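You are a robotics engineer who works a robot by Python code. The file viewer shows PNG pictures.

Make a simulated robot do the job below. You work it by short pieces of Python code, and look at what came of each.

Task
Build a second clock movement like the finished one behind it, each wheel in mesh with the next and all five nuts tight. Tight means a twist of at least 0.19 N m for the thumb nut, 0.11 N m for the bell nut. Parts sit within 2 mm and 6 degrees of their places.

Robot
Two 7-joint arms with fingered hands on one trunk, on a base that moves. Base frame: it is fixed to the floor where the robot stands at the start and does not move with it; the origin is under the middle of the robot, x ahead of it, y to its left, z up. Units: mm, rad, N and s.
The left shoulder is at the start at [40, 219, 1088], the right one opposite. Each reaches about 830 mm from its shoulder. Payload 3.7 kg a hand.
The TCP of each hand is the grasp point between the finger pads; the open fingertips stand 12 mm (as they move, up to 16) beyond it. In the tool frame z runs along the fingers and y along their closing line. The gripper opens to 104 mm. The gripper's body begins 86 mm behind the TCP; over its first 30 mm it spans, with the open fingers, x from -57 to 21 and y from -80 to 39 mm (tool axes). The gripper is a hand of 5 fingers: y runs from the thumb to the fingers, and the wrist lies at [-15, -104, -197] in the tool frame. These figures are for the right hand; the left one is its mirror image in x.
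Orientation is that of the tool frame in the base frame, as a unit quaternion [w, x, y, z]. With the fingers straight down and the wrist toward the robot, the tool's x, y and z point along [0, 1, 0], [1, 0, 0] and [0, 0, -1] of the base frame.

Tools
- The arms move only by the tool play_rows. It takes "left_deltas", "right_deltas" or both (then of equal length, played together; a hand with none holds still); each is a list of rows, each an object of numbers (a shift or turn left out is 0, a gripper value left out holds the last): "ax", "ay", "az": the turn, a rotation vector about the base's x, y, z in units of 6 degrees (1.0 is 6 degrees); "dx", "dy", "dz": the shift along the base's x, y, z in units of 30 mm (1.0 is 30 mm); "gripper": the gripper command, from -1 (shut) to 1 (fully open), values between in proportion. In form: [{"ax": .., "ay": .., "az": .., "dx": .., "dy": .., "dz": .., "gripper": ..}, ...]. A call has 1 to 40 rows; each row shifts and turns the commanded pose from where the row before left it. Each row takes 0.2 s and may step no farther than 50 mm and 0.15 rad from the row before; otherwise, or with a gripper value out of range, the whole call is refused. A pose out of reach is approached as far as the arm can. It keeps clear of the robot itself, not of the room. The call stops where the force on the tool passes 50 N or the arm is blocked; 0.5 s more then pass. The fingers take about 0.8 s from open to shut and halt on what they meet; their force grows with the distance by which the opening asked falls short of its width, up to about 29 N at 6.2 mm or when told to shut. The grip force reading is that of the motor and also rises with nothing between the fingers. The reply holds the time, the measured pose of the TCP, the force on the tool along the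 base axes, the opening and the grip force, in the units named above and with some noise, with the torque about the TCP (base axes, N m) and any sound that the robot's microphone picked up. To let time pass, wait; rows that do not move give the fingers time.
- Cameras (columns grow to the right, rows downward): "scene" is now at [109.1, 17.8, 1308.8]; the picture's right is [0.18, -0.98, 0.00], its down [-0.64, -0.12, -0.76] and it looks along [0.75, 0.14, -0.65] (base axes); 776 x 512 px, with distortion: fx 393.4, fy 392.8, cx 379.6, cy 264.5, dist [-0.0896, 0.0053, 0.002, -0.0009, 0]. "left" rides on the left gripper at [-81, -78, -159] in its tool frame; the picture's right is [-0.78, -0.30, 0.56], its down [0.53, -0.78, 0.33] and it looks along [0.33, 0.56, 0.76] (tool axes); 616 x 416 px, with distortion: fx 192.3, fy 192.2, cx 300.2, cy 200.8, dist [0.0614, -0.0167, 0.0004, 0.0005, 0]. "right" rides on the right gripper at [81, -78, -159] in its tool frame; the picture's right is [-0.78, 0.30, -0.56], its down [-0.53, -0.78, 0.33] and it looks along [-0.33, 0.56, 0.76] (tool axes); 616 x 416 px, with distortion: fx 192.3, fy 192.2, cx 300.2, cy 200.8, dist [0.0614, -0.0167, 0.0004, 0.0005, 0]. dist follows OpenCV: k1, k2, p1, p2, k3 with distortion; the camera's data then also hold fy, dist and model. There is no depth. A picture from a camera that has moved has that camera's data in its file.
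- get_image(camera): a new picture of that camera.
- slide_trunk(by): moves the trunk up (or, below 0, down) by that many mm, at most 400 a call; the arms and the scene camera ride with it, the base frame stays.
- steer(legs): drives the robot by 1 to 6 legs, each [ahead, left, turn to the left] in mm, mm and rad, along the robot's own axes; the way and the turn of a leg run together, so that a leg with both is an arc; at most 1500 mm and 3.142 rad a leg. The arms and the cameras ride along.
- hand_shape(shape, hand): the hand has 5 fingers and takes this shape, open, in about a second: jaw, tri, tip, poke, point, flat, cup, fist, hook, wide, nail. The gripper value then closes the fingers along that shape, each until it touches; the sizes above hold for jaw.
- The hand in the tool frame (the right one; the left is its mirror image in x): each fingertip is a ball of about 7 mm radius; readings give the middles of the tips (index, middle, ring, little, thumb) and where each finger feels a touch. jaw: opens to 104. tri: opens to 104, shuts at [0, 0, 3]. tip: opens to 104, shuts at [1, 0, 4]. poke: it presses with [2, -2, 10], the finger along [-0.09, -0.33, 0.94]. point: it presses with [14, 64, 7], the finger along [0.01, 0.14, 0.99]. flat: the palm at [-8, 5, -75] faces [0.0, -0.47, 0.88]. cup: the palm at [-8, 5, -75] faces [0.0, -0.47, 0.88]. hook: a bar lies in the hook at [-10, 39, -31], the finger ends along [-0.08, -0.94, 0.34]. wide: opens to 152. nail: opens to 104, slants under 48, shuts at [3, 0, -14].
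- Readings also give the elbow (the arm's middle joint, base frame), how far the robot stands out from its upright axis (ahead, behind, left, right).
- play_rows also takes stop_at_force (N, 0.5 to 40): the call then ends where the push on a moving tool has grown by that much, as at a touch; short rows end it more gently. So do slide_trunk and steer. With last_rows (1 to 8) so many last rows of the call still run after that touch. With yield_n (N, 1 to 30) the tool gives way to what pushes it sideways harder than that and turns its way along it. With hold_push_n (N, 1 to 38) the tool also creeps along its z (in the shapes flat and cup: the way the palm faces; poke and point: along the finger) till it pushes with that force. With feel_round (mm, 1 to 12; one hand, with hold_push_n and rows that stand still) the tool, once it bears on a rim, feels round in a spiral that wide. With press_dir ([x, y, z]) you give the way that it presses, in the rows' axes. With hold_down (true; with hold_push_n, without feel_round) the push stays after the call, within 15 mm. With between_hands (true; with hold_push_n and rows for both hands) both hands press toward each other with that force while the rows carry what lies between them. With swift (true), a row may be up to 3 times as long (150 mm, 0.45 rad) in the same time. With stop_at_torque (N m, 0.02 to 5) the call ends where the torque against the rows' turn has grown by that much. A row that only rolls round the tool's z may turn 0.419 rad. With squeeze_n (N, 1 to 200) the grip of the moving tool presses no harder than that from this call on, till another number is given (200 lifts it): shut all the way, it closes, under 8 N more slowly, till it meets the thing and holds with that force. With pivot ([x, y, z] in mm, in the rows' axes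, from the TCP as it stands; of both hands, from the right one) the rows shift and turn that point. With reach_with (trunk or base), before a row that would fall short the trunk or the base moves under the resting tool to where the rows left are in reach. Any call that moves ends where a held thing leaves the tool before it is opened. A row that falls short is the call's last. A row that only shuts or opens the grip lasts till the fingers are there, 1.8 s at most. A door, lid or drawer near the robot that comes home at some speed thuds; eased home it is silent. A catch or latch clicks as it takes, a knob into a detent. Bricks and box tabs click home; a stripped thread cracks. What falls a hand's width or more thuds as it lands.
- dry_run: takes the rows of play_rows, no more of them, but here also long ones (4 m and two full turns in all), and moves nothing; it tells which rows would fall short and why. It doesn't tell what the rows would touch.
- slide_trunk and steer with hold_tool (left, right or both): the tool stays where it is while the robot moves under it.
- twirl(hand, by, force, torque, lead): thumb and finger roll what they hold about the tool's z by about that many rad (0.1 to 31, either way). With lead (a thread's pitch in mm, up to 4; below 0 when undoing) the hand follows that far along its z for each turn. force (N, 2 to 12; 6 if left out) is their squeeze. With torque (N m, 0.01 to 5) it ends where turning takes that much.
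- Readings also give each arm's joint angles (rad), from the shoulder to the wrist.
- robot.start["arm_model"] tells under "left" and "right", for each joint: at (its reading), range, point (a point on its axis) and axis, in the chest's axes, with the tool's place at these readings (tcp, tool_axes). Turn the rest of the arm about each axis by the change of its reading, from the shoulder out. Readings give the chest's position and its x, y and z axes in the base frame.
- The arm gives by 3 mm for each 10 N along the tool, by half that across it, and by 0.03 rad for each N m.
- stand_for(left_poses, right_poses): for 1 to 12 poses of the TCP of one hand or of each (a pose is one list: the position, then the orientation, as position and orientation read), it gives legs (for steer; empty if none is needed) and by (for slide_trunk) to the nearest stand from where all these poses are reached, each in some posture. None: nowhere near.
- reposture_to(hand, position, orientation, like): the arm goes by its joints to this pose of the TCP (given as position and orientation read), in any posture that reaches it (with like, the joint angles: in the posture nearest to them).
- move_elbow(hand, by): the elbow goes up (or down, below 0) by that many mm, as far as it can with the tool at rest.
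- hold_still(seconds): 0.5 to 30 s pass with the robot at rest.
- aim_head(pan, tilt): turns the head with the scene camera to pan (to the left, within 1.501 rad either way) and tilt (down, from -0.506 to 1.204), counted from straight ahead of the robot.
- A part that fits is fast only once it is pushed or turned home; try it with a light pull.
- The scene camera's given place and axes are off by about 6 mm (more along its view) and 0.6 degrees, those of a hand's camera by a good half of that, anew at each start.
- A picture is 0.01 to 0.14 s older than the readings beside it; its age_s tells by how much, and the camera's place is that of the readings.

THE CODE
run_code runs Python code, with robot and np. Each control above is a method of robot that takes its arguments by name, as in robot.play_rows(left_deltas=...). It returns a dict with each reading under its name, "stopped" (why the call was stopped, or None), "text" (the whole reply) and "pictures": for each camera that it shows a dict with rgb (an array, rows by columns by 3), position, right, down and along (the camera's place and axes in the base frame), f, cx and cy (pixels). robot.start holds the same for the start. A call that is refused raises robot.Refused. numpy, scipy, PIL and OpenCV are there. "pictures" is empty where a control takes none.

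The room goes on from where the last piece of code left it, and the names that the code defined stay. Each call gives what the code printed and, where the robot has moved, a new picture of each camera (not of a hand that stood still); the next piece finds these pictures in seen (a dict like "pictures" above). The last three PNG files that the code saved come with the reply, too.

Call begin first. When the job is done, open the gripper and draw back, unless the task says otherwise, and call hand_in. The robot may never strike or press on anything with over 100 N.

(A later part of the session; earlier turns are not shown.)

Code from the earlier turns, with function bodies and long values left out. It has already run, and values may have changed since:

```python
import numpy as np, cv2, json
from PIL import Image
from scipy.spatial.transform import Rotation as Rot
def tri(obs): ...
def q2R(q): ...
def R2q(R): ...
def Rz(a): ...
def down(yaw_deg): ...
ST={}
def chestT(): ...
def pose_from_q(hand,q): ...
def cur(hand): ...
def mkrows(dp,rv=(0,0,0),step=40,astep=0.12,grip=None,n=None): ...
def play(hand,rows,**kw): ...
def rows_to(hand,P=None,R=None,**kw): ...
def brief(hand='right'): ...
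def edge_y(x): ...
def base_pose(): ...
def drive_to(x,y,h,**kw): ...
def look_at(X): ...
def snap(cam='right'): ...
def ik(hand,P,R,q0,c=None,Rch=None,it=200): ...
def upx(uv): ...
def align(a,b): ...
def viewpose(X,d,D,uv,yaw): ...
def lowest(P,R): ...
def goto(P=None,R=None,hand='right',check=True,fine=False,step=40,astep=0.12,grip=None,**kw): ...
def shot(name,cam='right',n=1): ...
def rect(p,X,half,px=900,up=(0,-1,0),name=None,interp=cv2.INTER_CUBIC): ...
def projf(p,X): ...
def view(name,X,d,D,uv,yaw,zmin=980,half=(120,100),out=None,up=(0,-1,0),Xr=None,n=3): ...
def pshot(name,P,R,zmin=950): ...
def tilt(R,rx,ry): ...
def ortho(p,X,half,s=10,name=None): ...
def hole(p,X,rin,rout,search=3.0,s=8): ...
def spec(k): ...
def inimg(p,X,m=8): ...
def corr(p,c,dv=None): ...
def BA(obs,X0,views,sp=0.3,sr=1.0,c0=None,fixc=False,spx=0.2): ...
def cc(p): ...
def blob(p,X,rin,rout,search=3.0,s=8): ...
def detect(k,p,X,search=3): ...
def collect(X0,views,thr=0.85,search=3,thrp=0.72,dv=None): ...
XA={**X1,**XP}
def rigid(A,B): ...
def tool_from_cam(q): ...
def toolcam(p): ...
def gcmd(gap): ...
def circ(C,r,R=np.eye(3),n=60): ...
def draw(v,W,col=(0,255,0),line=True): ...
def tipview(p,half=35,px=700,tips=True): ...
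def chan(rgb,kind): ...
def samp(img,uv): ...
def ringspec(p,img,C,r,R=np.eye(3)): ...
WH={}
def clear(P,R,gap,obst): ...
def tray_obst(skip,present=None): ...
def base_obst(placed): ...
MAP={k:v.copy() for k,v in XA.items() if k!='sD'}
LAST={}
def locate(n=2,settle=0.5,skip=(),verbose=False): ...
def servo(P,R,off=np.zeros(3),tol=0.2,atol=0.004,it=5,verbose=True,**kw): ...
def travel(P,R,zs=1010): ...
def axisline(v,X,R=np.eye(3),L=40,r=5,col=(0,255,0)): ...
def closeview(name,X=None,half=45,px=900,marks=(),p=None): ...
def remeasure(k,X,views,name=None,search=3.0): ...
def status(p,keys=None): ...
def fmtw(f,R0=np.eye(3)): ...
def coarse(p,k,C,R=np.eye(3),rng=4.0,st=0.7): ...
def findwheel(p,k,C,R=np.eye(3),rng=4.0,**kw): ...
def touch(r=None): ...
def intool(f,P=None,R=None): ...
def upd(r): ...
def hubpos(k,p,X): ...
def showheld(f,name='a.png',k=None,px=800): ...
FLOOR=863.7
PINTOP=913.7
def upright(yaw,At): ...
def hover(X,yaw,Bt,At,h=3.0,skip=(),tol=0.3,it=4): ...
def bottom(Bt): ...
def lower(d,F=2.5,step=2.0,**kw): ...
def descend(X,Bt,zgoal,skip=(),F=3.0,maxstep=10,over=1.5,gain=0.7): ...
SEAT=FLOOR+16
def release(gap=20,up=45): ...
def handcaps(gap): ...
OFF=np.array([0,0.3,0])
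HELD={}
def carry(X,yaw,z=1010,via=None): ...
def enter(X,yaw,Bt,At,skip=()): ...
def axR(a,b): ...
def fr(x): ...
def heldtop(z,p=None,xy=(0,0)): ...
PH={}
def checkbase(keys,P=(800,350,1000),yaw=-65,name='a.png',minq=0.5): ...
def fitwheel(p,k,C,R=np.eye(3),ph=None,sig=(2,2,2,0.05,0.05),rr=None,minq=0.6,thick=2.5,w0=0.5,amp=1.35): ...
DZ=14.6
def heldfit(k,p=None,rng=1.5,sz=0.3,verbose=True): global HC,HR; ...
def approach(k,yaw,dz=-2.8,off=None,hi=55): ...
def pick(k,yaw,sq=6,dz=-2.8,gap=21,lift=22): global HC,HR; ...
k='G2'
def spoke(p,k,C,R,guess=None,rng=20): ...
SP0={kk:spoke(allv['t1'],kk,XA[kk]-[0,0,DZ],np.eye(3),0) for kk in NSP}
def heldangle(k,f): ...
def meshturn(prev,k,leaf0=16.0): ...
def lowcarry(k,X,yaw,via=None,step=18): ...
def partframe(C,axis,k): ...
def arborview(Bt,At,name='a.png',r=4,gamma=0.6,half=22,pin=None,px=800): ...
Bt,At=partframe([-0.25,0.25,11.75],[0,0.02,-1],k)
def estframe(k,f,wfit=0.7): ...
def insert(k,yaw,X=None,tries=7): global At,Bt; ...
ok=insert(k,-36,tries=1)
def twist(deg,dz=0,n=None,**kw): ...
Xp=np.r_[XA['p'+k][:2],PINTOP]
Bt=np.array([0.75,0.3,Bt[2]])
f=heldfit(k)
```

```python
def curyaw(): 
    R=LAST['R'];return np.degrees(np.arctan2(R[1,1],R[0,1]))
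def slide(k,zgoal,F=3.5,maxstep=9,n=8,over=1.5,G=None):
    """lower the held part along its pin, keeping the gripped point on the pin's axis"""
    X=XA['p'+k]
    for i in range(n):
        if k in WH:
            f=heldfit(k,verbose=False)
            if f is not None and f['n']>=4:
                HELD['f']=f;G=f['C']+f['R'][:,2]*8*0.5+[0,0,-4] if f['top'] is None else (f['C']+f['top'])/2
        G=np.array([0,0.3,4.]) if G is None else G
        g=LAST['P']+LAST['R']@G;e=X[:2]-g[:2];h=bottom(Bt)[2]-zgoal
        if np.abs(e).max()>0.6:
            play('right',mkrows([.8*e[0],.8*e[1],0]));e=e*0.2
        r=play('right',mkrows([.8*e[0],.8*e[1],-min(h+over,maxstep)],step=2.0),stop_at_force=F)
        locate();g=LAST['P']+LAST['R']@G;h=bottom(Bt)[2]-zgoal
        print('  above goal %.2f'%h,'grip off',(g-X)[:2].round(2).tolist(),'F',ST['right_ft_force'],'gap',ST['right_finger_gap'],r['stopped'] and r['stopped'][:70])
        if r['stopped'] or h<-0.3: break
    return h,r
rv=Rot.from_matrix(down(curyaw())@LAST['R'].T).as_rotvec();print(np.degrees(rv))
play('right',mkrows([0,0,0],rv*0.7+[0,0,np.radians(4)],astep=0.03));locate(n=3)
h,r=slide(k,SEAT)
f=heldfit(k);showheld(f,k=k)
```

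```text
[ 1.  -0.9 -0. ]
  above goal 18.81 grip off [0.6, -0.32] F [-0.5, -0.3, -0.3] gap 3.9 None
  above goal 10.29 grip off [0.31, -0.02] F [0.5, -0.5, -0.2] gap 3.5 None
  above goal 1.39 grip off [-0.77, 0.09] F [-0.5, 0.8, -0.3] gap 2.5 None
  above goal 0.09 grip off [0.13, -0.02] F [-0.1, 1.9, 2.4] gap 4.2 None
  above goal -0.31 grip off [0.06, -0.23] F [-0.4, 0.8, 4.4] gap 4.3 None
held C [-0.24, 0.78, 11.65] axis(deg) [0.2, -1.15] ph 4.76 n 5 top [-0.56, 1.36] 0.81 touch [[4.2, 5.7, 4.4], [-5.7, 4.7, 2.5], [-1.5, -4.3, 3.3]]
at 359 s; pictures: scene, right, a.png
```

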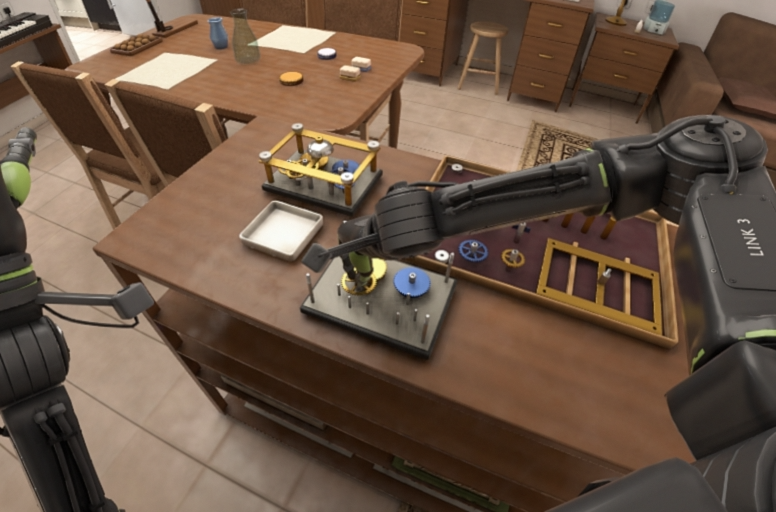

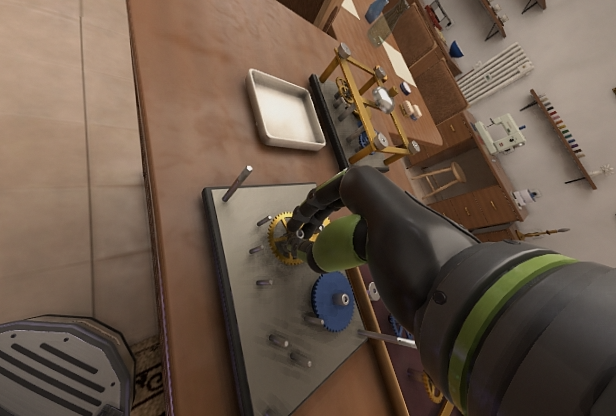

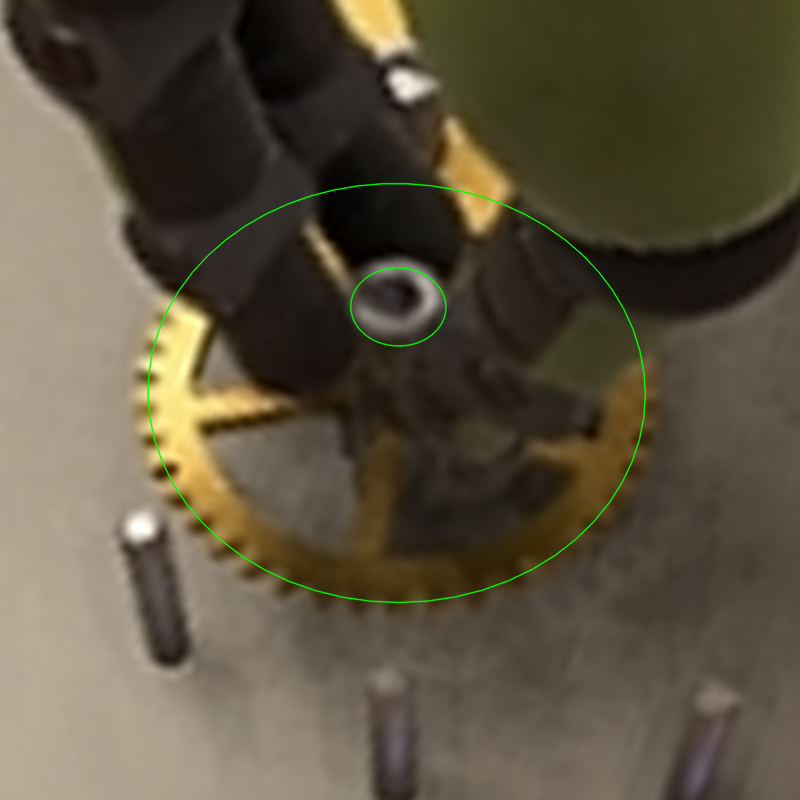

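```python
play('right',mkrows([0,0,1.0]))
r=twist(12,stop_at_torque=0.15);print(brief())
print(release())
MAP['a_G2']=np.r_[XA['pG2'][:2],XA['G2'][2]+16]
checkbase(['G1','B1','G2'],P=(820,380,1000),yaw=-55)
```

```text
t=361.5 right p=[851.7 450.1 916.7] yaw=-23.3 z=(0.000,-0.012,-1.000) F=[-1.5, -0.4, 2.8] T=[-0.01, -0.04, -0.02] gap=3.8 gf=5.3 stop=None
True
loc [819.9 381.5 998.7] read [818.5 382.  998.8] cam [819.9 381.4 998. ] n 9 rms 0.21
G1 rim [-0.12, 0.08, -0.23] tilt [-0.6, -0.7] ph 3.93 n 13 | top [0.24, -0.37] 0.69
B1 rim [-0.47, -0.05, 0.05] tilt [0.8, 1.4] ph 3.52 n 14 | top [-1.1, -0.88] 0.8
G2 rim [-0.33, 0.16, -0.11] tilt [-0.5, -1.9] ph 1.17 n 12 | top [-0.21, -0.06] 0.93
at 368 s; pictures: scene, right, a.png
```

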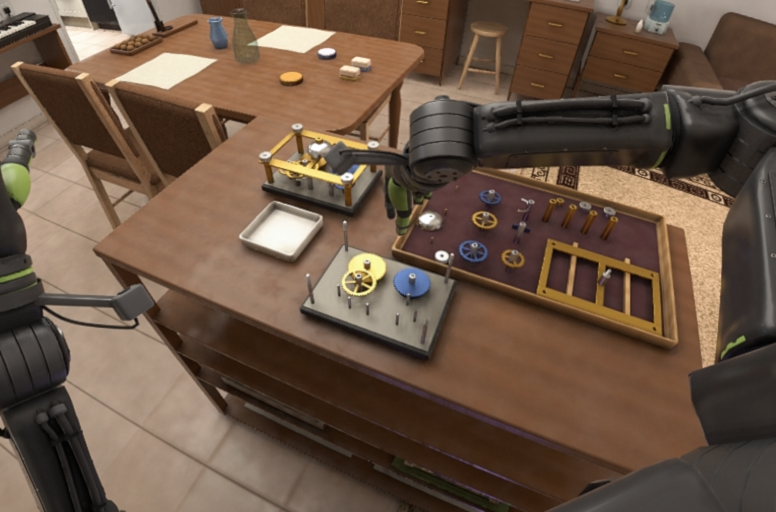

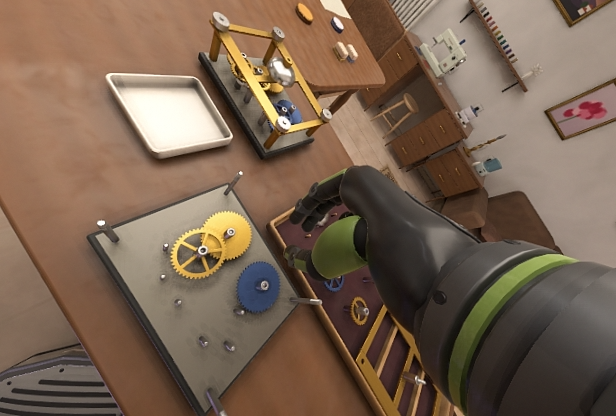

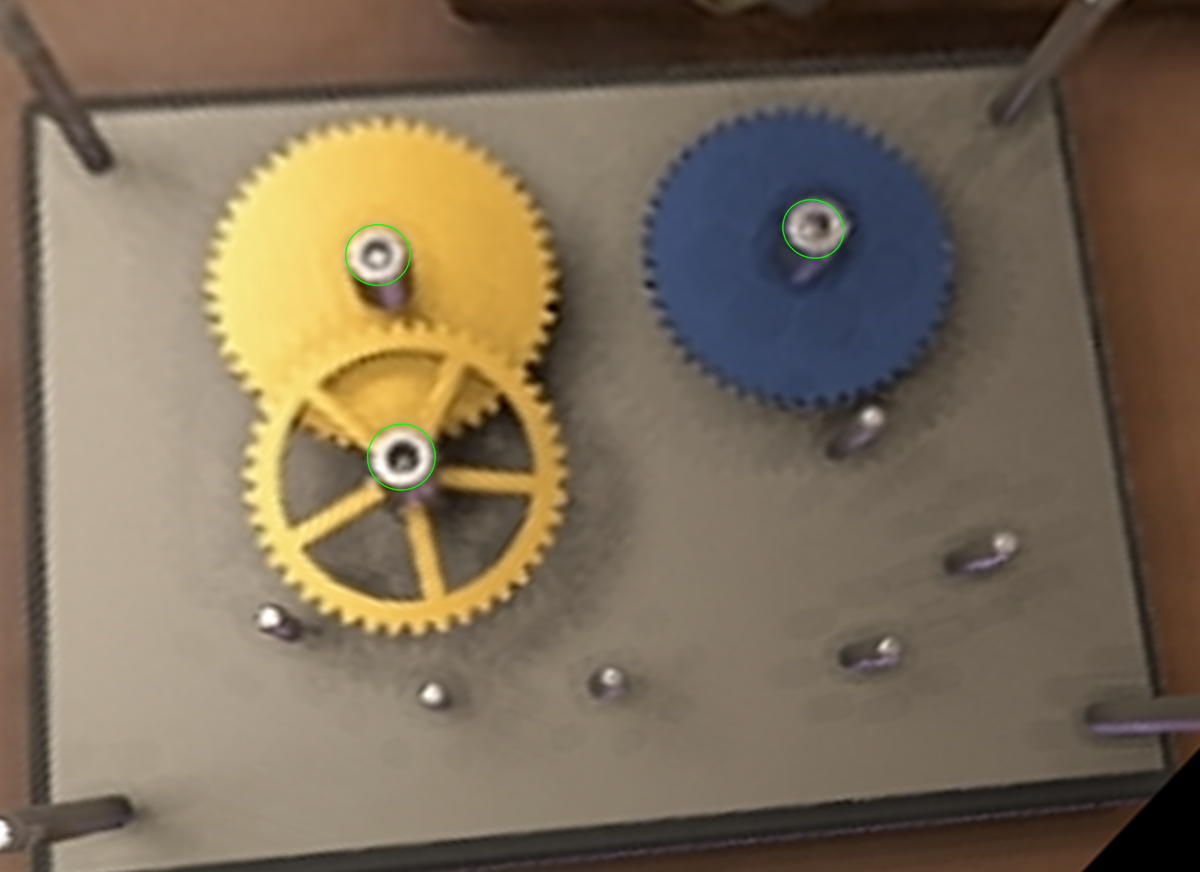

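```python
PH['B1']=3.73
k='B2';need=meshturn('B1','B2');print('need',need)
ok=pick(k,-45);print(ok)
if ok:
    f=HELD['f'];print('turn now',heldangle(k,f)-SP0[k],'tray ph',HELD['ph_tray'])
showheld(HELD.get('f'),k=k)
```

```text
need 25.24131844057797
part C=[713.75, 276.48, 890.05] tilt(deg)=[-0.06, 0.03] ph=7.79 n=10/13 q=0.87
part in tool before closing [0.01, 0.79, -2.96] None
t=379.2 right p=[712.5 277.4 901.7] yaw=-45.3 z=(-0.000,-0.004,-1.000) F=[0.0, 0.4, -0.3] T=[-0.02, -0.02, 0.0] gap=2.6 gf=5.9 stop=None [[5.2, 2.4, 4.4], [-4.7, 4.2, 3.9], None, None, [0.3, -5.5, 2.6]]
gripped C=[713.52, 277.09, 890.06] tilt(deg)=[-1.46, 0.25] ph=8.25 n=6/13 q=0.87
t=381.1 right p=[713.  276.2 925.5] yaw=-45.3 z=(0.001,-0.002,-1.000) F=[-0.7, 0.5, -0.3] T=[0.04, -0.02, -0.02] gap=2.6 gf=6.6 stop=None
held C [0.52, -0.23, 11.49] axis(deg) [-1.55, -0.57] ph 8.08 n 6 top [0.18, 0.28] 0.76 touch [[5.1, 2.8, 3.5], [-5.1, 3.7, 3.9], [-0.4, -5.4, 2.6]]
True
turn now 0.5018044321525732 tray ph 7.787846593733167
at 382 s; pictures: scene, right, a.png
```

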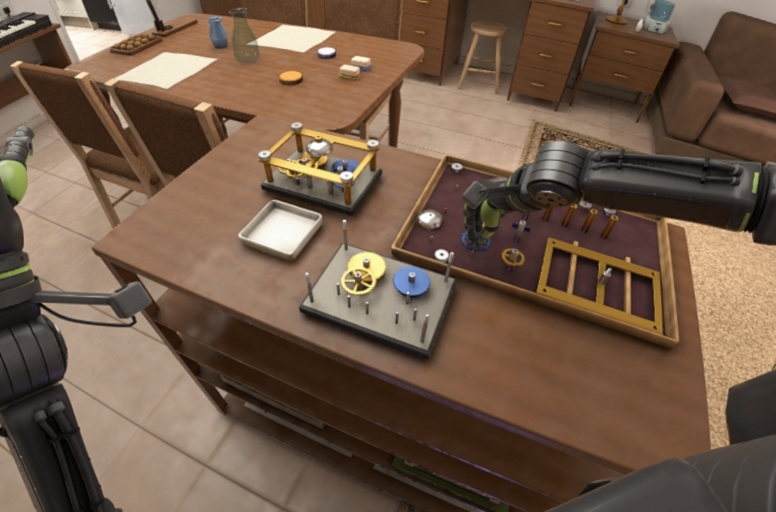

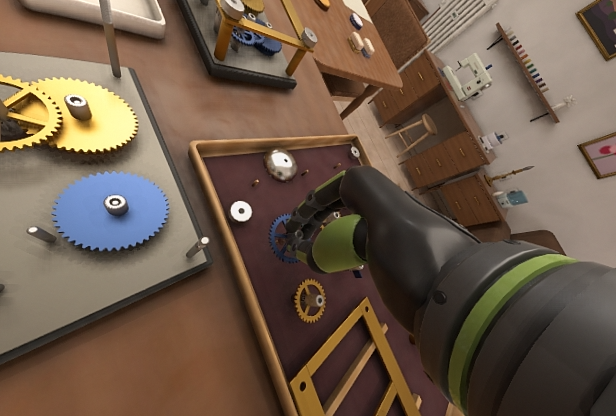

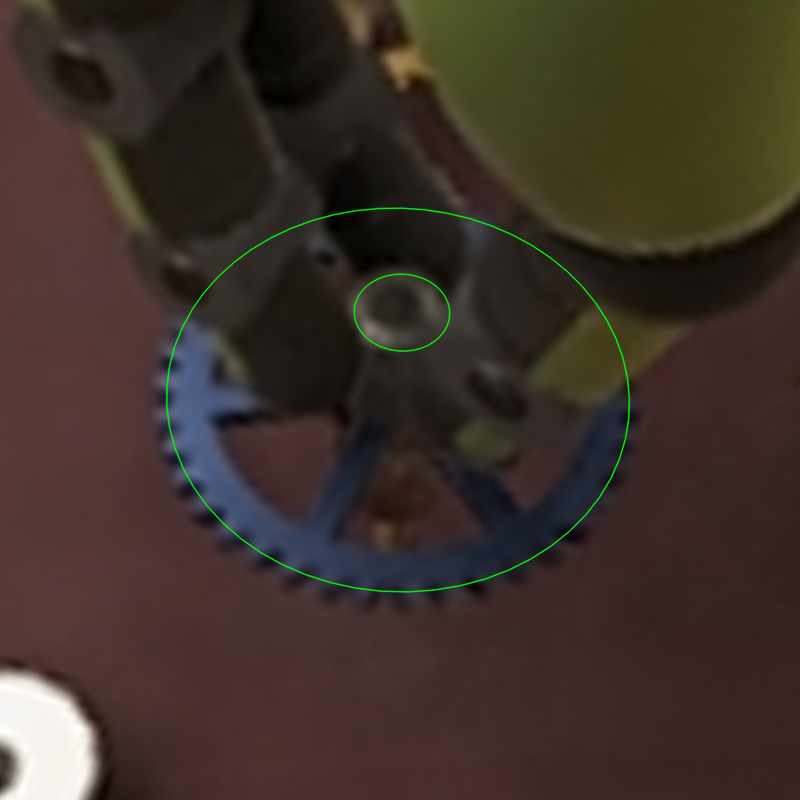

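```python
ok=lowcarry(k,XA['pB2'],-20.3,via=(795,335,-35));print(ok,brief())
if ok:
    locate(n=3,verbose=True);f=heldfit(k)
    if f is not None: HELD['f']=f
    ok=insert(k,-20.3,tries=2);print(ok)
    if ok: h,r=slide(k,SEAT)
f=heldfit(k);showheld(f,k=k)
```

```text
True t=386.9 right p=[767.6 438.9 967. ] yaw=-20.5 z=(0.001,0.013,-1.000) F=[0.6, -0.6, -0.1] T=[0.01, 0.0, 0.01] gap=2.9 gf=6.0 stop=None
loc [768.1 438.9 967.5] read [767.6 438.9 966.9] cam [767.6 438.  966.6] n 9 rms 0.19
held C [0.64, -0.78, 11.5] axis(deg) [-1.64, 0.43] ph 2.15 n 5 top [0.25, 0.34] 0.94 touch [[5.1, 3.0, 4.2], [-5.1, 4.1, 3.5], [-1.4, -4.8, 2.2]]
  err [-1.68, 0.34, -3.06] [6.1, 0.5, -5.3] n 9 rms 0.21
  err [-0.17, -0.14, -0.67] [6.6, 1.0, -5.3] n 9 rms 0.23
held C [0.87, -1.14, 11.48] axis(deg) [-0.82, 1.49] ph -1.46 n 5 top [0.59, 0.53] 0.83 touch [[4.3, 3.9, 3.8], [-5.2, 3.6, 5.5], [0.1, -5.0, 2.1]]
held C [0.75, -1.49, 11.52] axis(deg) [-1.42, 1.72] ph -1.49 n 4 top [0.36, 0.12] 0.91 touch [[3.3, 3.7, 3.6], [-4.6, 3.6, 5.3], [-0.2, -5.6, 2.7]]
held C [0.92, -0.61, 11.54] axis(deg) [-1.84, -1.95] ph 3.17 n 3 top [0.22, -0.19] 0.92 touch [[4.0, 4.2, 5.2], [-5.0, 3.9, 5.0], [-1.4, -4.7, 2.2]]
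aim err [-0.47, -0.16, -0.16]
bottom-pin [-0.2 -0.3 -5.2] [0.3, -0.5, 0.7] None
True
  above goal 18.85 grip off [0.12, 0.03] F [0.5, 0.5, 0.0] gap 1.3 None
  above goal 9.73 grip off [0.11, 0.15] F [1.0, 0.0, -0.8] gap 3.5 None
  above goal 1.05 grip off [0.46, -0.27] F [-1.3, 0.5, 0.0] gap 3.5 None
  above goal 0.15 grip off [0.08, -0.08] F [-1.3, 0.3, 3.3] gap 1.9 None
  above goal -0.27 grip off [0.14, -0.4] F [-1.9, 0.9, 3.7] gap 1.9 None
  above goal -1.29 grip off [0.44, -0.29] F [-1.2, -1.0, 6.0] gap 2.2 None
held C [0.16, 0.09, 11.37] axis(deg) [-1.27, -0.47] ph 6.82 n 5 top [-0.62, 0.79] 0.92 touch [[5.1, 3.3, 4.2], [-5.0, 4.1, 5.2], [0.3, -5.1, 3.5]]
at 407 s; pictures: scene, right, a.png
```

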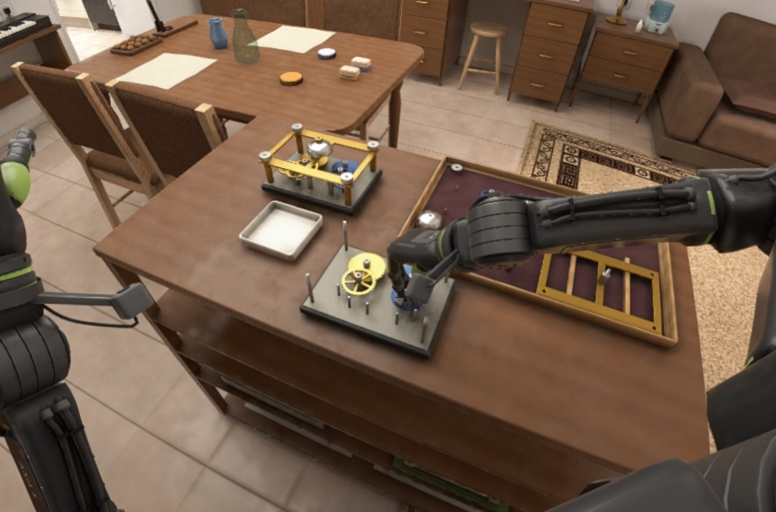

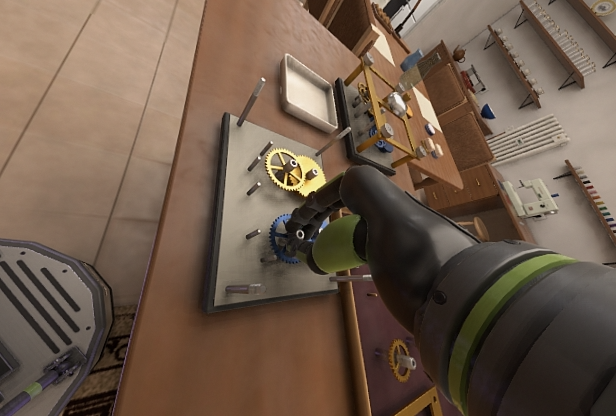

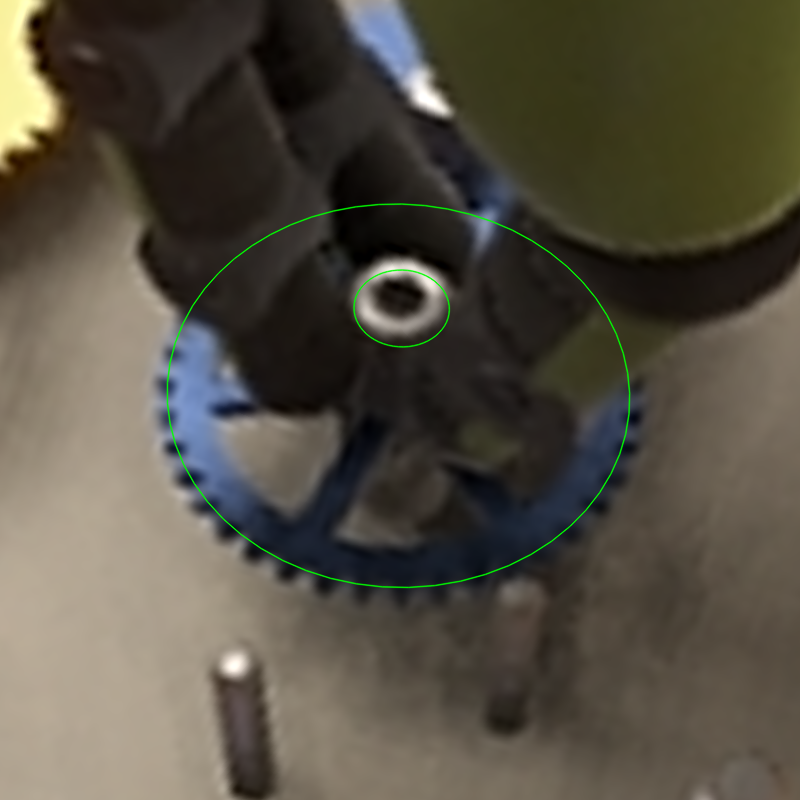

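```python
play('right',mkrows([0,0,2.0]))
r=twist(25,stop_at_torque=0.15);print(brief())
print(release())
MAP['a_B2']=np.r_[XA['pB2'][:2],XA['B2'][2]+16]
checkbase(['G1','B1','G2','B2'],P=(800,350,1000),yaw=-65)
print(spoke(LAST['p'],'B2',MAP['a_B2']-[0,0,DZ],np.eye(3))-SP0['B2'])
```

```text
t=409.5 right p=[768.9 439.1 917.7] yaw=4.3 z=(0.014,-0.021,-1.000) F=[0.2, -2.7, 3.6] T=[0.01, -0.01, 0.0] gap=4.2 gf=5.6 stop=None
True
loc [799.6 350.1 999.9] read [798.6 350.6 999.7] cam [ 800.   349.3 1000.2] n 8 rms 0.26
G1 rim [-0.14, 0.13, -0.09] tilt [-0.8, -0.5] ph 3.75 n 13 | top [0.1, -0.13] 0.65
B1 rim [-0.55, -0.02, 0.08] tilt [0.9, 1.6] ph 3.45 n 10 | top [-1.03, -0.79] 0.81
G2 rim [-0.42, 0.25, -0.11] tilt [-1.1, -0.6] ph 0.99 n 12 | top [-0.17, 0.1] 0.83
B2 rim [-0.53, 0.44, -0.03] tilt [0.7, -1.0] ph 1.27 n 10 | top [-0.51, 0.1] 0.92
50.0
at 418 s; pictures: scene, right, a.png
```

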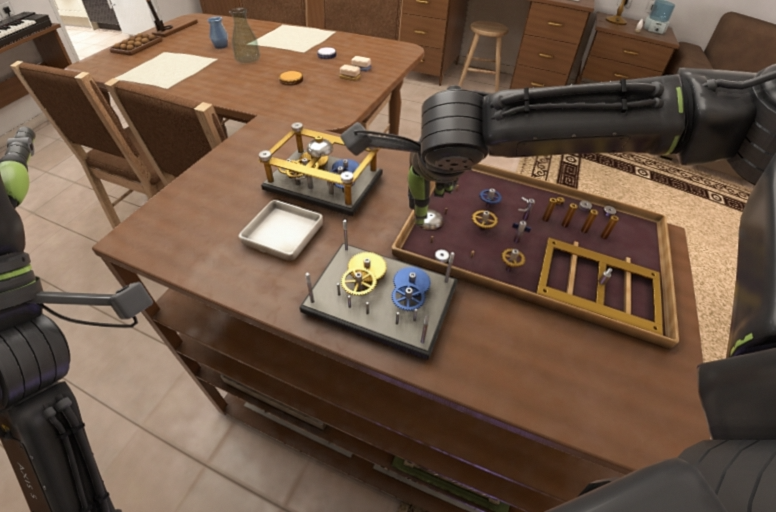

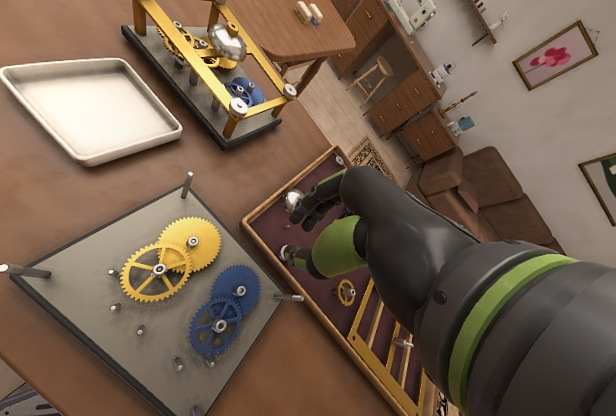

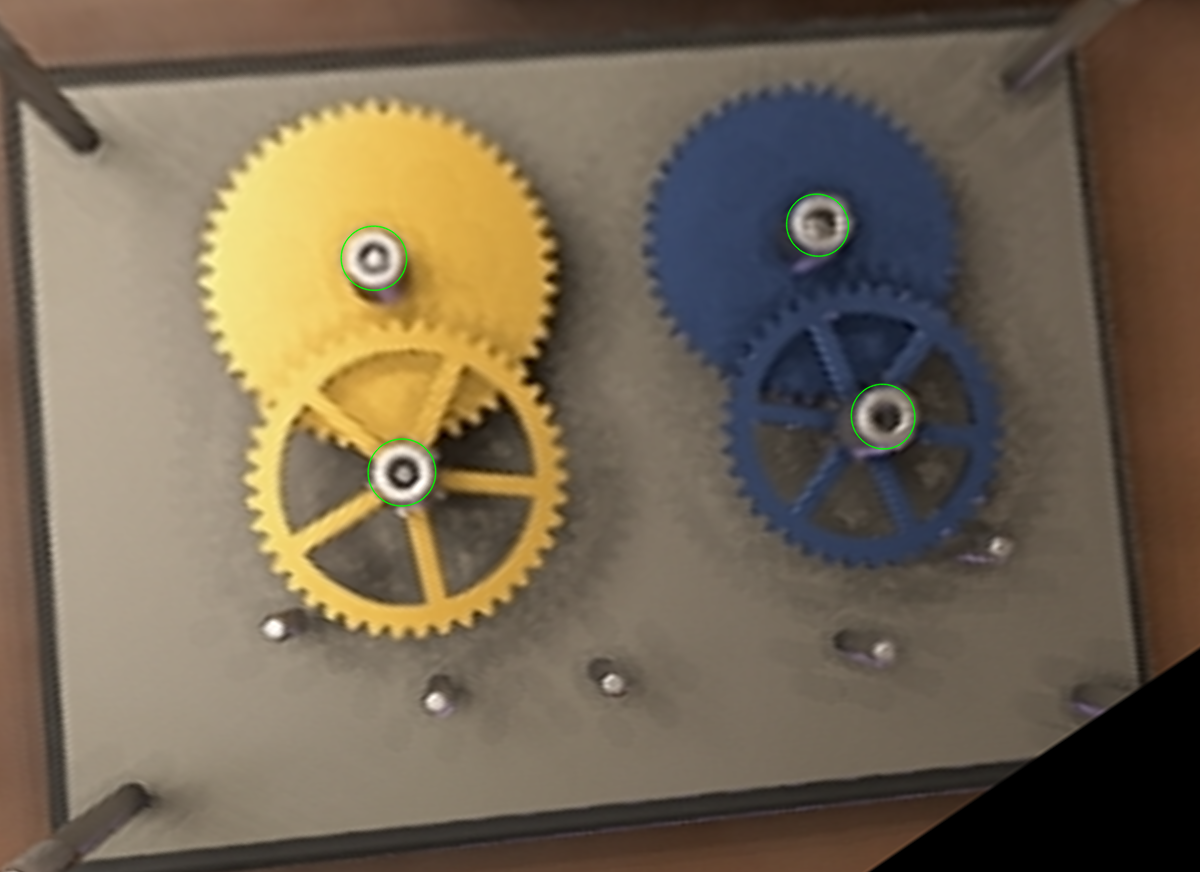

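```python
def slide(k,zgoal,F=3.5,maxstep=9,n=8,over=1.0,G=None):
    X=XA['p'+k]
    for i in range(n):
        if k in WH:
            f=heldfit(k,verbose=False)
            if f is not None and f['n']>=4:
                HELD['f']=f;G=f['C']+[0,0,-8] if f['top'] is None else (f['C']+f['top'])/2
        G=np.array([0,0.3,4.]) if G is None else G
        g=LAST['P']+LAST['R']@G;e=X[:2]-g[:2];h=bottom(Bt)[2]-zgoal
        if np.abs(e).max()>0.6:
            play('right',mkrows([.8*e[0],.8*e[1],0]));e=e*0.2
        r=play('right',mkrows([.8*e[0],.8*e[1],-min(h+over,maxstep)],step=2.0),stop_at_force=F)
        locate();g=LAST['P']+LAST['R']@G;h=bottom(Bt)[2]-zgoal
        print('  above goal %.2f'%h,'grip off',(g-X)[:2].round(2).tolist(),'F',ST['right_ft_force'],'gap',ST['right_finger_gap'],r['stopped'] and r['stopped'][:70])
        if r['stopped'] or h<-0.3 or (h<0.6 and ST['right_ft_force'][2]>1.8): break
    return h,r
def regrip(k,yaw,gap=18,dz=-1.5,sq=6):
    X=np.r_[XA['p'+k][:2],XA[k][2]+16];Rk=down(yaw);T=X-Rk@OFF
    play('right',mkrows([0,0,0],grip=gcmd(gap)))
    if not travel(T+[0,0,45],Rk,zs=985): return False
    locate();rv=Rot.from_matrix(Rk@LAST['R'].T).as_rotvec()
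    play('right',mkrows(T+[0,0,14]-LAST['P'],rv,step=8));locate(skip=('a_'+k,))
    r=play('right',mkrows(T+[0,0,dz+0.5]-LAST['P'],step=4),stop_at_force=3)
    if r['stopped']: print(brief());return False
    servo(T+[0,0,dz],Rk,tol=0.35,it=3,atol=0.015,skip=('a_'+k,),verbose=False)
    play('right',mkrows([0,0,0],grip=-1),squeeze_n=sq);upd(robot.hold_still(seconds=0.6));print(brief(),touch());return True
def turn_on_pin(k,deg):
    X=XA['p'+k];n=int(np.ceil(abs(deg)/13))
    for i in range(n):
        locate(skip=('a_'+k,));e=X[:2]-(LAST['P']+LAST['R']@OFF)[:2]
        r=play('right',mkrows([.7*e[0],.7*e[1],0],[0,0,np.radians(deg/n)],astep=0.05),stop_at_torque=0.15)
        if r['stopped']: print(brief());break
    print(brief())
if regrip('B2',2): turn_on_pin('B2',-49.3);print(release(gap=16))
if regrip('G2',-15): turn_on_pin('G2',-24.3);print(release(gap=16))
checkbase(['G1','B1','G2','B2'],P=(800,350,1000),yaw=-65)
for kk in('G2','B2'): print(kk,spoke(LAST['p'],kk,MAP['a_'+kk]-[0,0,DZ],np.eye(3),4,25)-SP0[kk])
```

```text
t=429.1 right p=[768.2 439.3 920.1] yaw=2.1 z=(0.000,0.000,-1.000) F=[-2.4, 0.0, -0.4] T=[-0.01, 0.03, 0.01] gap=0.0 gf=5.5 stop=None [[5.0, 3.9, 3.6], [-5.3, 4.6, 4.0], None, None, [-0.6, -4.0, 3.8]]
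t=436.3 right p=[768.8 440.4 919.9] yaw=-46.9 z=(0.007,-0.002,-1.000) F=[-1.1, 3.0, 0.0] T=[0.06, 0.02, 0.0] gap=0.0 gf=5.7 stop=None
True
t=450.7 right p=[852.3 449.7 918.5] yaw=-14.8 z=(-0.001,0.002,-1.000) F=[0.5, 0.0, 0.3] T=[0.01, 0.02, -0.03] gap=3.5 gf=4.4 stop=None [[3.9, 4.4, 4.7], [-5.2, 4.9, 5.2], None, None, [-0.8, -4.9, 2.4]]
t=454.4 right p=[852.7 449.9 918.1] yaw=-39.3 z=(-0.004,0.003,-1.000) F=[0.8, -0.2, 0.2] T=[0.01, -0.01, -0.01] gap=4.0 gf=4.0 stop=None
True
loc [ 800.3  350.1 1000.3] read [ 799.9  350.2 1000.5] cam [ 800.1  349.4 1000.3] n 9 rms 0.27
G1 rim [-0.13, 0.11, -0.11] tilt [-0.3, -0.6] ph 3.63 n 13 | top [0.26, -0.23] 0.62
B1 rim [-0.57, 0.04, 0.08] tilt [0.9, 1.0] ph 3.40 n 10 | top [-1.2, -0.67] 0.78
G2 rim [-0.22, 0.26, -0.25] tilt [-1.8, -2.6] ph 6.13 n 12 | top [-0.0, 0.17] 0.83
B2 rim [-0.51, 0.59, -0.08] tilt [-0.2, -0.8] ph 3.72 n 9 | top [-0.35, 0.15] 0.92
G2 7.5
B2 6.0
at 461 s; pictures: scene, a.png
```

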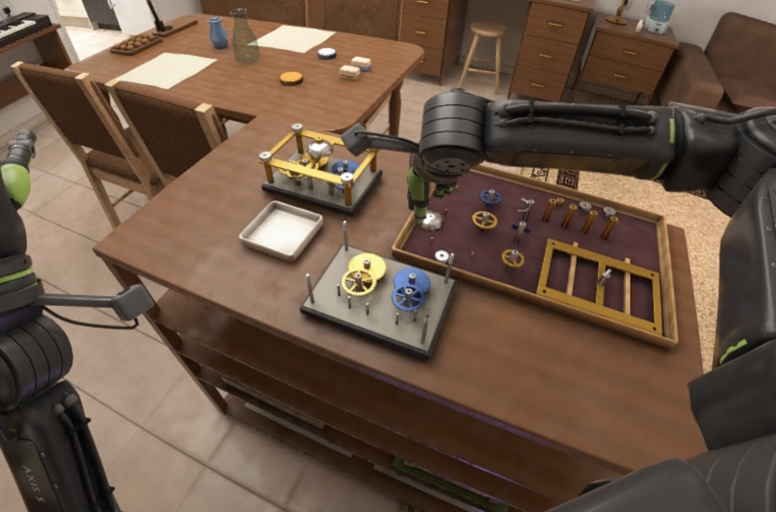

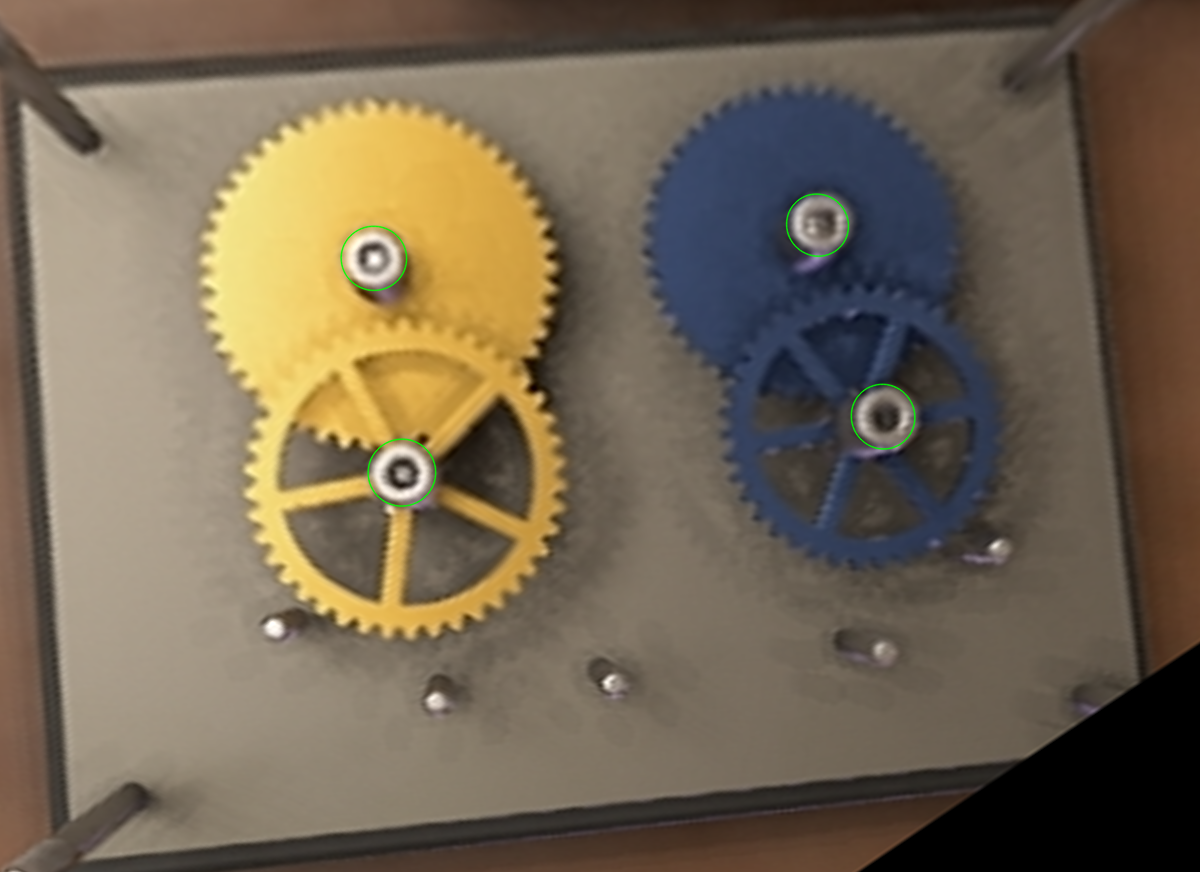

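```python
def wheelphase(k):
    X=np.r_[XA['p'+k][:2],XA[k][2]+16-DZ]
    f=fitwheel(LAST['p'],k,X,sig=(.3,.3,.05,.01,.01),minq=0.5)
    return None if f is None else np.degrees(f['ph'])%(360/WH[k]['N'])
def wrap(a,p): return (a+p/2)%p-p/2
for kk,yaw,now in(('B2',-18,6.0),('G2',-18,7.5)):
    ph0=PH[kk]
    if regrip(kk,yaw):
        locate(skip=('a_'+kk,),n=3);ph1=wheelphase(kk);sp=spoke(LAST['p'],kk,MAP['a_'+kk]-[0,0,DZ],np.eye(3),SP0[kk]+now,15)-SP0[kk]
        d=wrap(ph1-ph0,360/WH[kk]['N']) if ph1 is not None else 0
        print(kk,'phase change on gripping',d,'spoke',sp)
        turn_on_pin(kk,0.7-(now+d)-1.0)
        locate(skip=('a_'+kk,),n=3);print('after turn',wheelphase(kk),spoke(LAST['p'],kk,MAP['a_'+kk]-[0,0,DZ],np.eye(3),SP0[kk],15)-SP0[kk])
        print(release(gap=16))
checkbase(['G2','B2'],P=(800,350,1000),yaw=-65)
for kk in('G2','B2'): print(kk,spoke(LAST['p'],kk,MAP['a_'+kk]-[0,0,DZ],np.eye(3),4,25)-SP0[kk])
```

```text
t=472.3 right p=[769.2 438.8 919.3] yaw=-18.1 z=(-0.005,0.006,-1.000) F=[-2.0, -0.5, 0.6] T=[-0.04, -0.02, 0.0] gap=3.9 gf=4.5 stop=None [[3.9, 4.7, 2.6], [-5.5, 5.4, 4.1], None, None, [-1.4, -3.5, 3.1]]
B2 phase change on gripping 2.373056461293398 spoke 8.5
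t=474.6 right p=[769.  438.4 919.7] yaw=-26.8 z=(0.004,0.009,-1.000) F=[-0.8, 0.8, 0.6] T=[0.04, 0.01, 0.01] gap=3.2 gf=4.7 stop=None
after turn 4.913904915463108 0.0
True
t=487.1 right p=[852.2 448.9 919.3] yaw=-17.8 z=(-0.002,0.006,-1.000) F=[-1.4, 0.2, 0.6] T=[0.02, 0.0, -0.01] gap=0.0 gf=4.9 stop=None [[4.3, 4.9, 4.5], [-5.0, 5.6, 4.3], None, None, [-0.1, -3.1, 4.1]]
G2 phase change on gripping -1.591941936296549 spoke 6.0
t=489.1 right p=[851.9 449.6 919.6] yaw=-24.2 z=(-0.002,0.003,-1.000) F=[-2.4, -1.0, 0.3] T=[0.01, 0.0, 0.0] gap=0.0 gf=4.3 stop=None
after turn 0.5046195888981276 2.0
True
loc [ 799.3  348.8 1000.7] read [801.  348.6 999.1] cam [ 799.9  349.  1001.4] n 9 rms 0.30
G2 rim [-0.29, 0.41, -0.2] tilt [-1.3, -1.4] ph 0.73 n 12 | top [-0.09, 0.32] 0.87
B2 rim [-0.59, 0.53, -0.08] tilt [0.4, -1.1] ph 4.92 n 9 | top [-0.51, 0.1] 0.93
G2 2.5
B2 -2.0
at 497 s; pictures: scene, a.png
```

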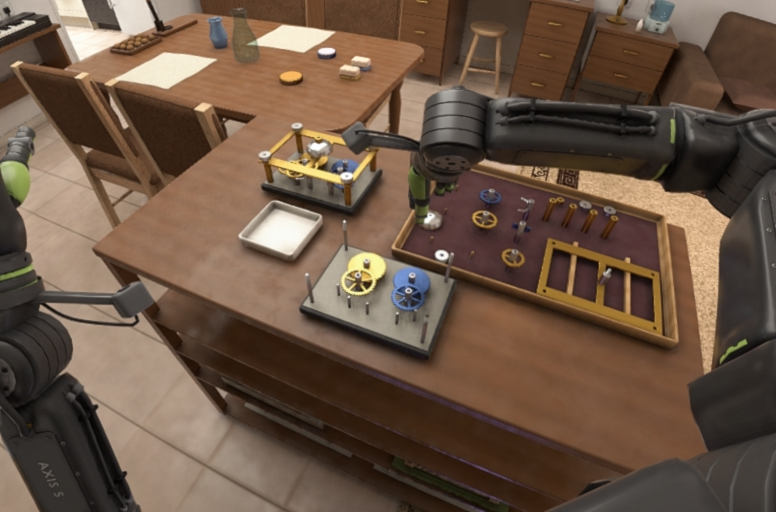

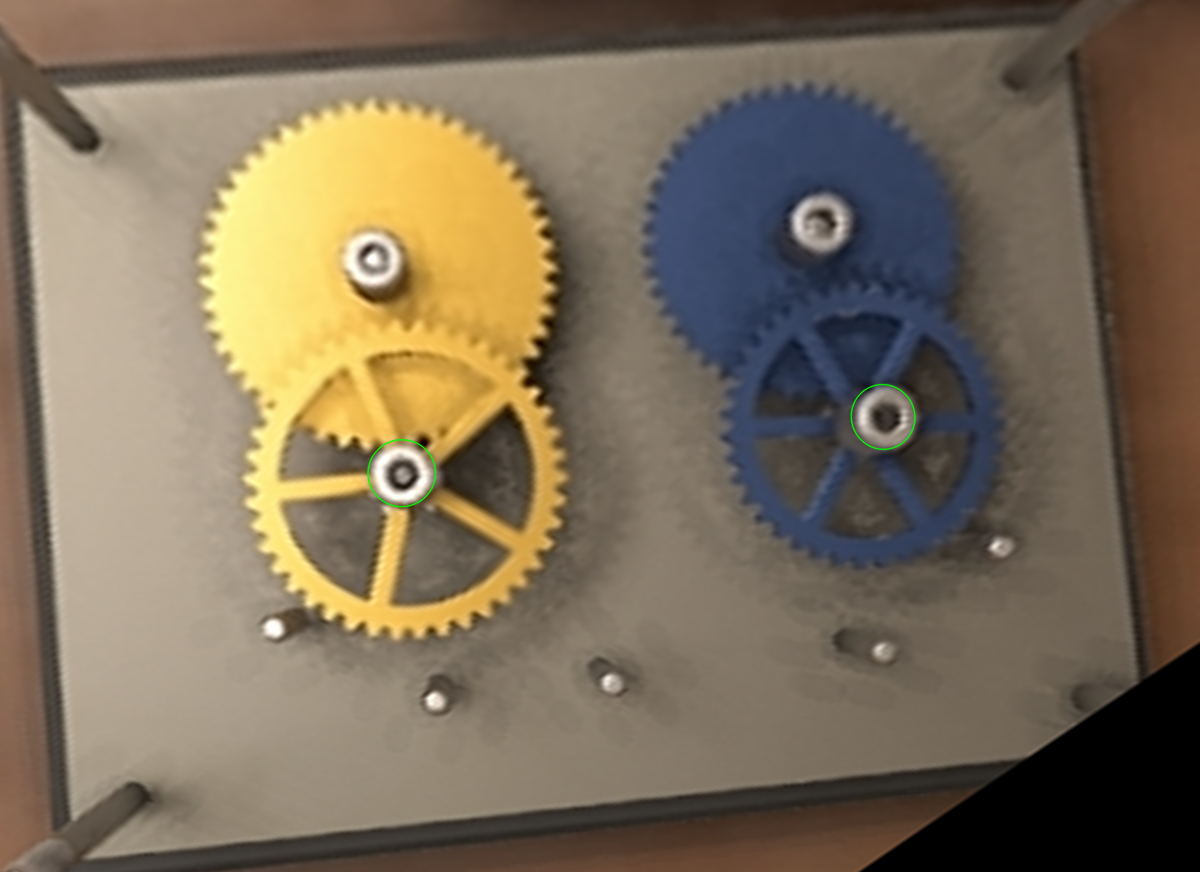

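```python
PHT=dict(G2=7.5,G3=8.03,G4=8.74,B2=7.73,B3=8.46)
def measure_turn(k):
    sp=spoke(LAST['p'],k,np.r_[XA['p'+k][:2],XA[k][2]+16-DZ],np.eye(3),SP0[k],18)-SP0[k]
    ph=wheelphase(k)
    t=sp if ph is None else sp+wrap(ph-PHT[k]-sp,360/WH[k]['N'])
    print(k,'spoke',sp,'teeth',t);return t if abs(t-sp)<3 else sp
def place_wheel(k,yaw,via):
    if not lowcarry(k,XA['p'+k],yaw,via=via): print('carry failed',brief());return False
    locate(n=3,verbose=True);f=heldfit(k)
    if f is not None and f['n']>=4: HELD['f']=f
    if not insert(k,yaw,tries=3): return False
    h,r=slide(k,SEAT);return h<0.8
k='G3'
ok=pick(k,-45);print(ok)
if ok:
    t=heldangle(k,HELD['f'])-SP0[k];print('turn now',t)
    ok=place_wheel(k,-45+0.7-t,(850,350,-45));print(ok)
    if ok: measure_turn(k)
f=heldfit(k);showheld(f,k=k)
```

```text
part C=[720.2, 191.75, 896.03] tilt(deg)=[-0.04, -0.05] ph=8.05 n=10/12 q=0.90
part in tool before closing [0.4, 0.3, -2.45] None
t=506.2 right p=[719. 191. 908.] yaw=-44.7 z=(0.004,-0.000,-1.000) F=[0.0, -0.1, 0.2] T=[-0.04, 0.06, 0.02] gap=2.0 gf=4.8 stop=None [[5.0, 4.6, 4.2], [-3.6, 3.0, 6.3], None, None, [0.7, -5.3, 2.7]]
gripped C=[720.33, 193.02, 896.03] tilt(deg)=[-1.05, 0.78] ph=1.32 n=5/12 q=0.89
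t=508.3 right p=[719.4 192.3 931.2] yaw=-44.7 z=(0.004,-0.000,-1.000) F=[0.4, 0.2, -0.3] T=[0.01, -0.01, 0.01] gap=1.6 gf=4.0 stop=None
held C [1.72, -1.31, 12.19] axis(deg) [-0.95, 2.16] ph 4.60 n 6 top [1.58, -0.44] 0.79 touch [[5.0, 3.9, 3.5], [-4.1, 4.1, 5.1], [-0.1, -4.4, 2.6]]
True
turn now 7.5492680463159
loc [874.8 475.9 973.4] read [874.5 476.4 972.9] cam [875.3 475.3 975.6] n 6 rms 0.30
held: no fit
  err [0.94, 0.22, -3.59] [-0.4, -2.0, -3.6] n 5 rms 0.17
  err [-0.48, 0.63, -0.37] [-0.1, -1.8, -4.6] n 4 rms 0.18
held: no fit
held C [1.92, -1.49, 12.26] axis(deg) [0.48, 1.08] ph 5.50 n 4 top [1.37, -0.57] 0.72 touch [[4.7, 4.1, 3.9], [-3.7, 3.4, 5.2], [0.2, -5.3, 2.5]]
held C [2.08, -2.67, 12.21] axis(deg) [-1.34, 2.24] ph 3.55 n 4 top [1.41, -0.62] 0.73 touch [[5.4, 4.4, 3.7], [-3.4, 2.7, 5.0], [-0.6, -4.9, 3.2]]
aim err [0.34, -2.24, 0.33]
bottom-pin [-0.2  0.4 -5.5] [0.0, 0.0, -1.5] None
  above goal 20.04 grip off [0.31, 0.07] F [0.0, 0.3, -0.6] gap 1.8 None
  above goal 11.74 grip off [0.53, 0.92] F [-0.3, 0.7, 1.0] gap 1.2 None
  above goal 2.46 grip off [-0.81, 0.28] F [-0.4, 2.9, 1.2] gap 0.1 None
  above goal 0.55 grip off [0.45, 0.64] F [-0.8, 1.8, 3.6] gap 0.1 None
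True
G3 spoke 2.0 teeth 1.4435389351101247
held C [2.55, -1.76, 12.25] axis(deg) [-2.62, -0.21] ph 8.35 n 4 top [1.58, -0.86] 0.63 touch [[5.8, 3.3, 4.2], [-2.6, 2.1, 4.1], [0.5, -6.0, 3.1]]
at 532 s; pictures: scene, right, a.png
```

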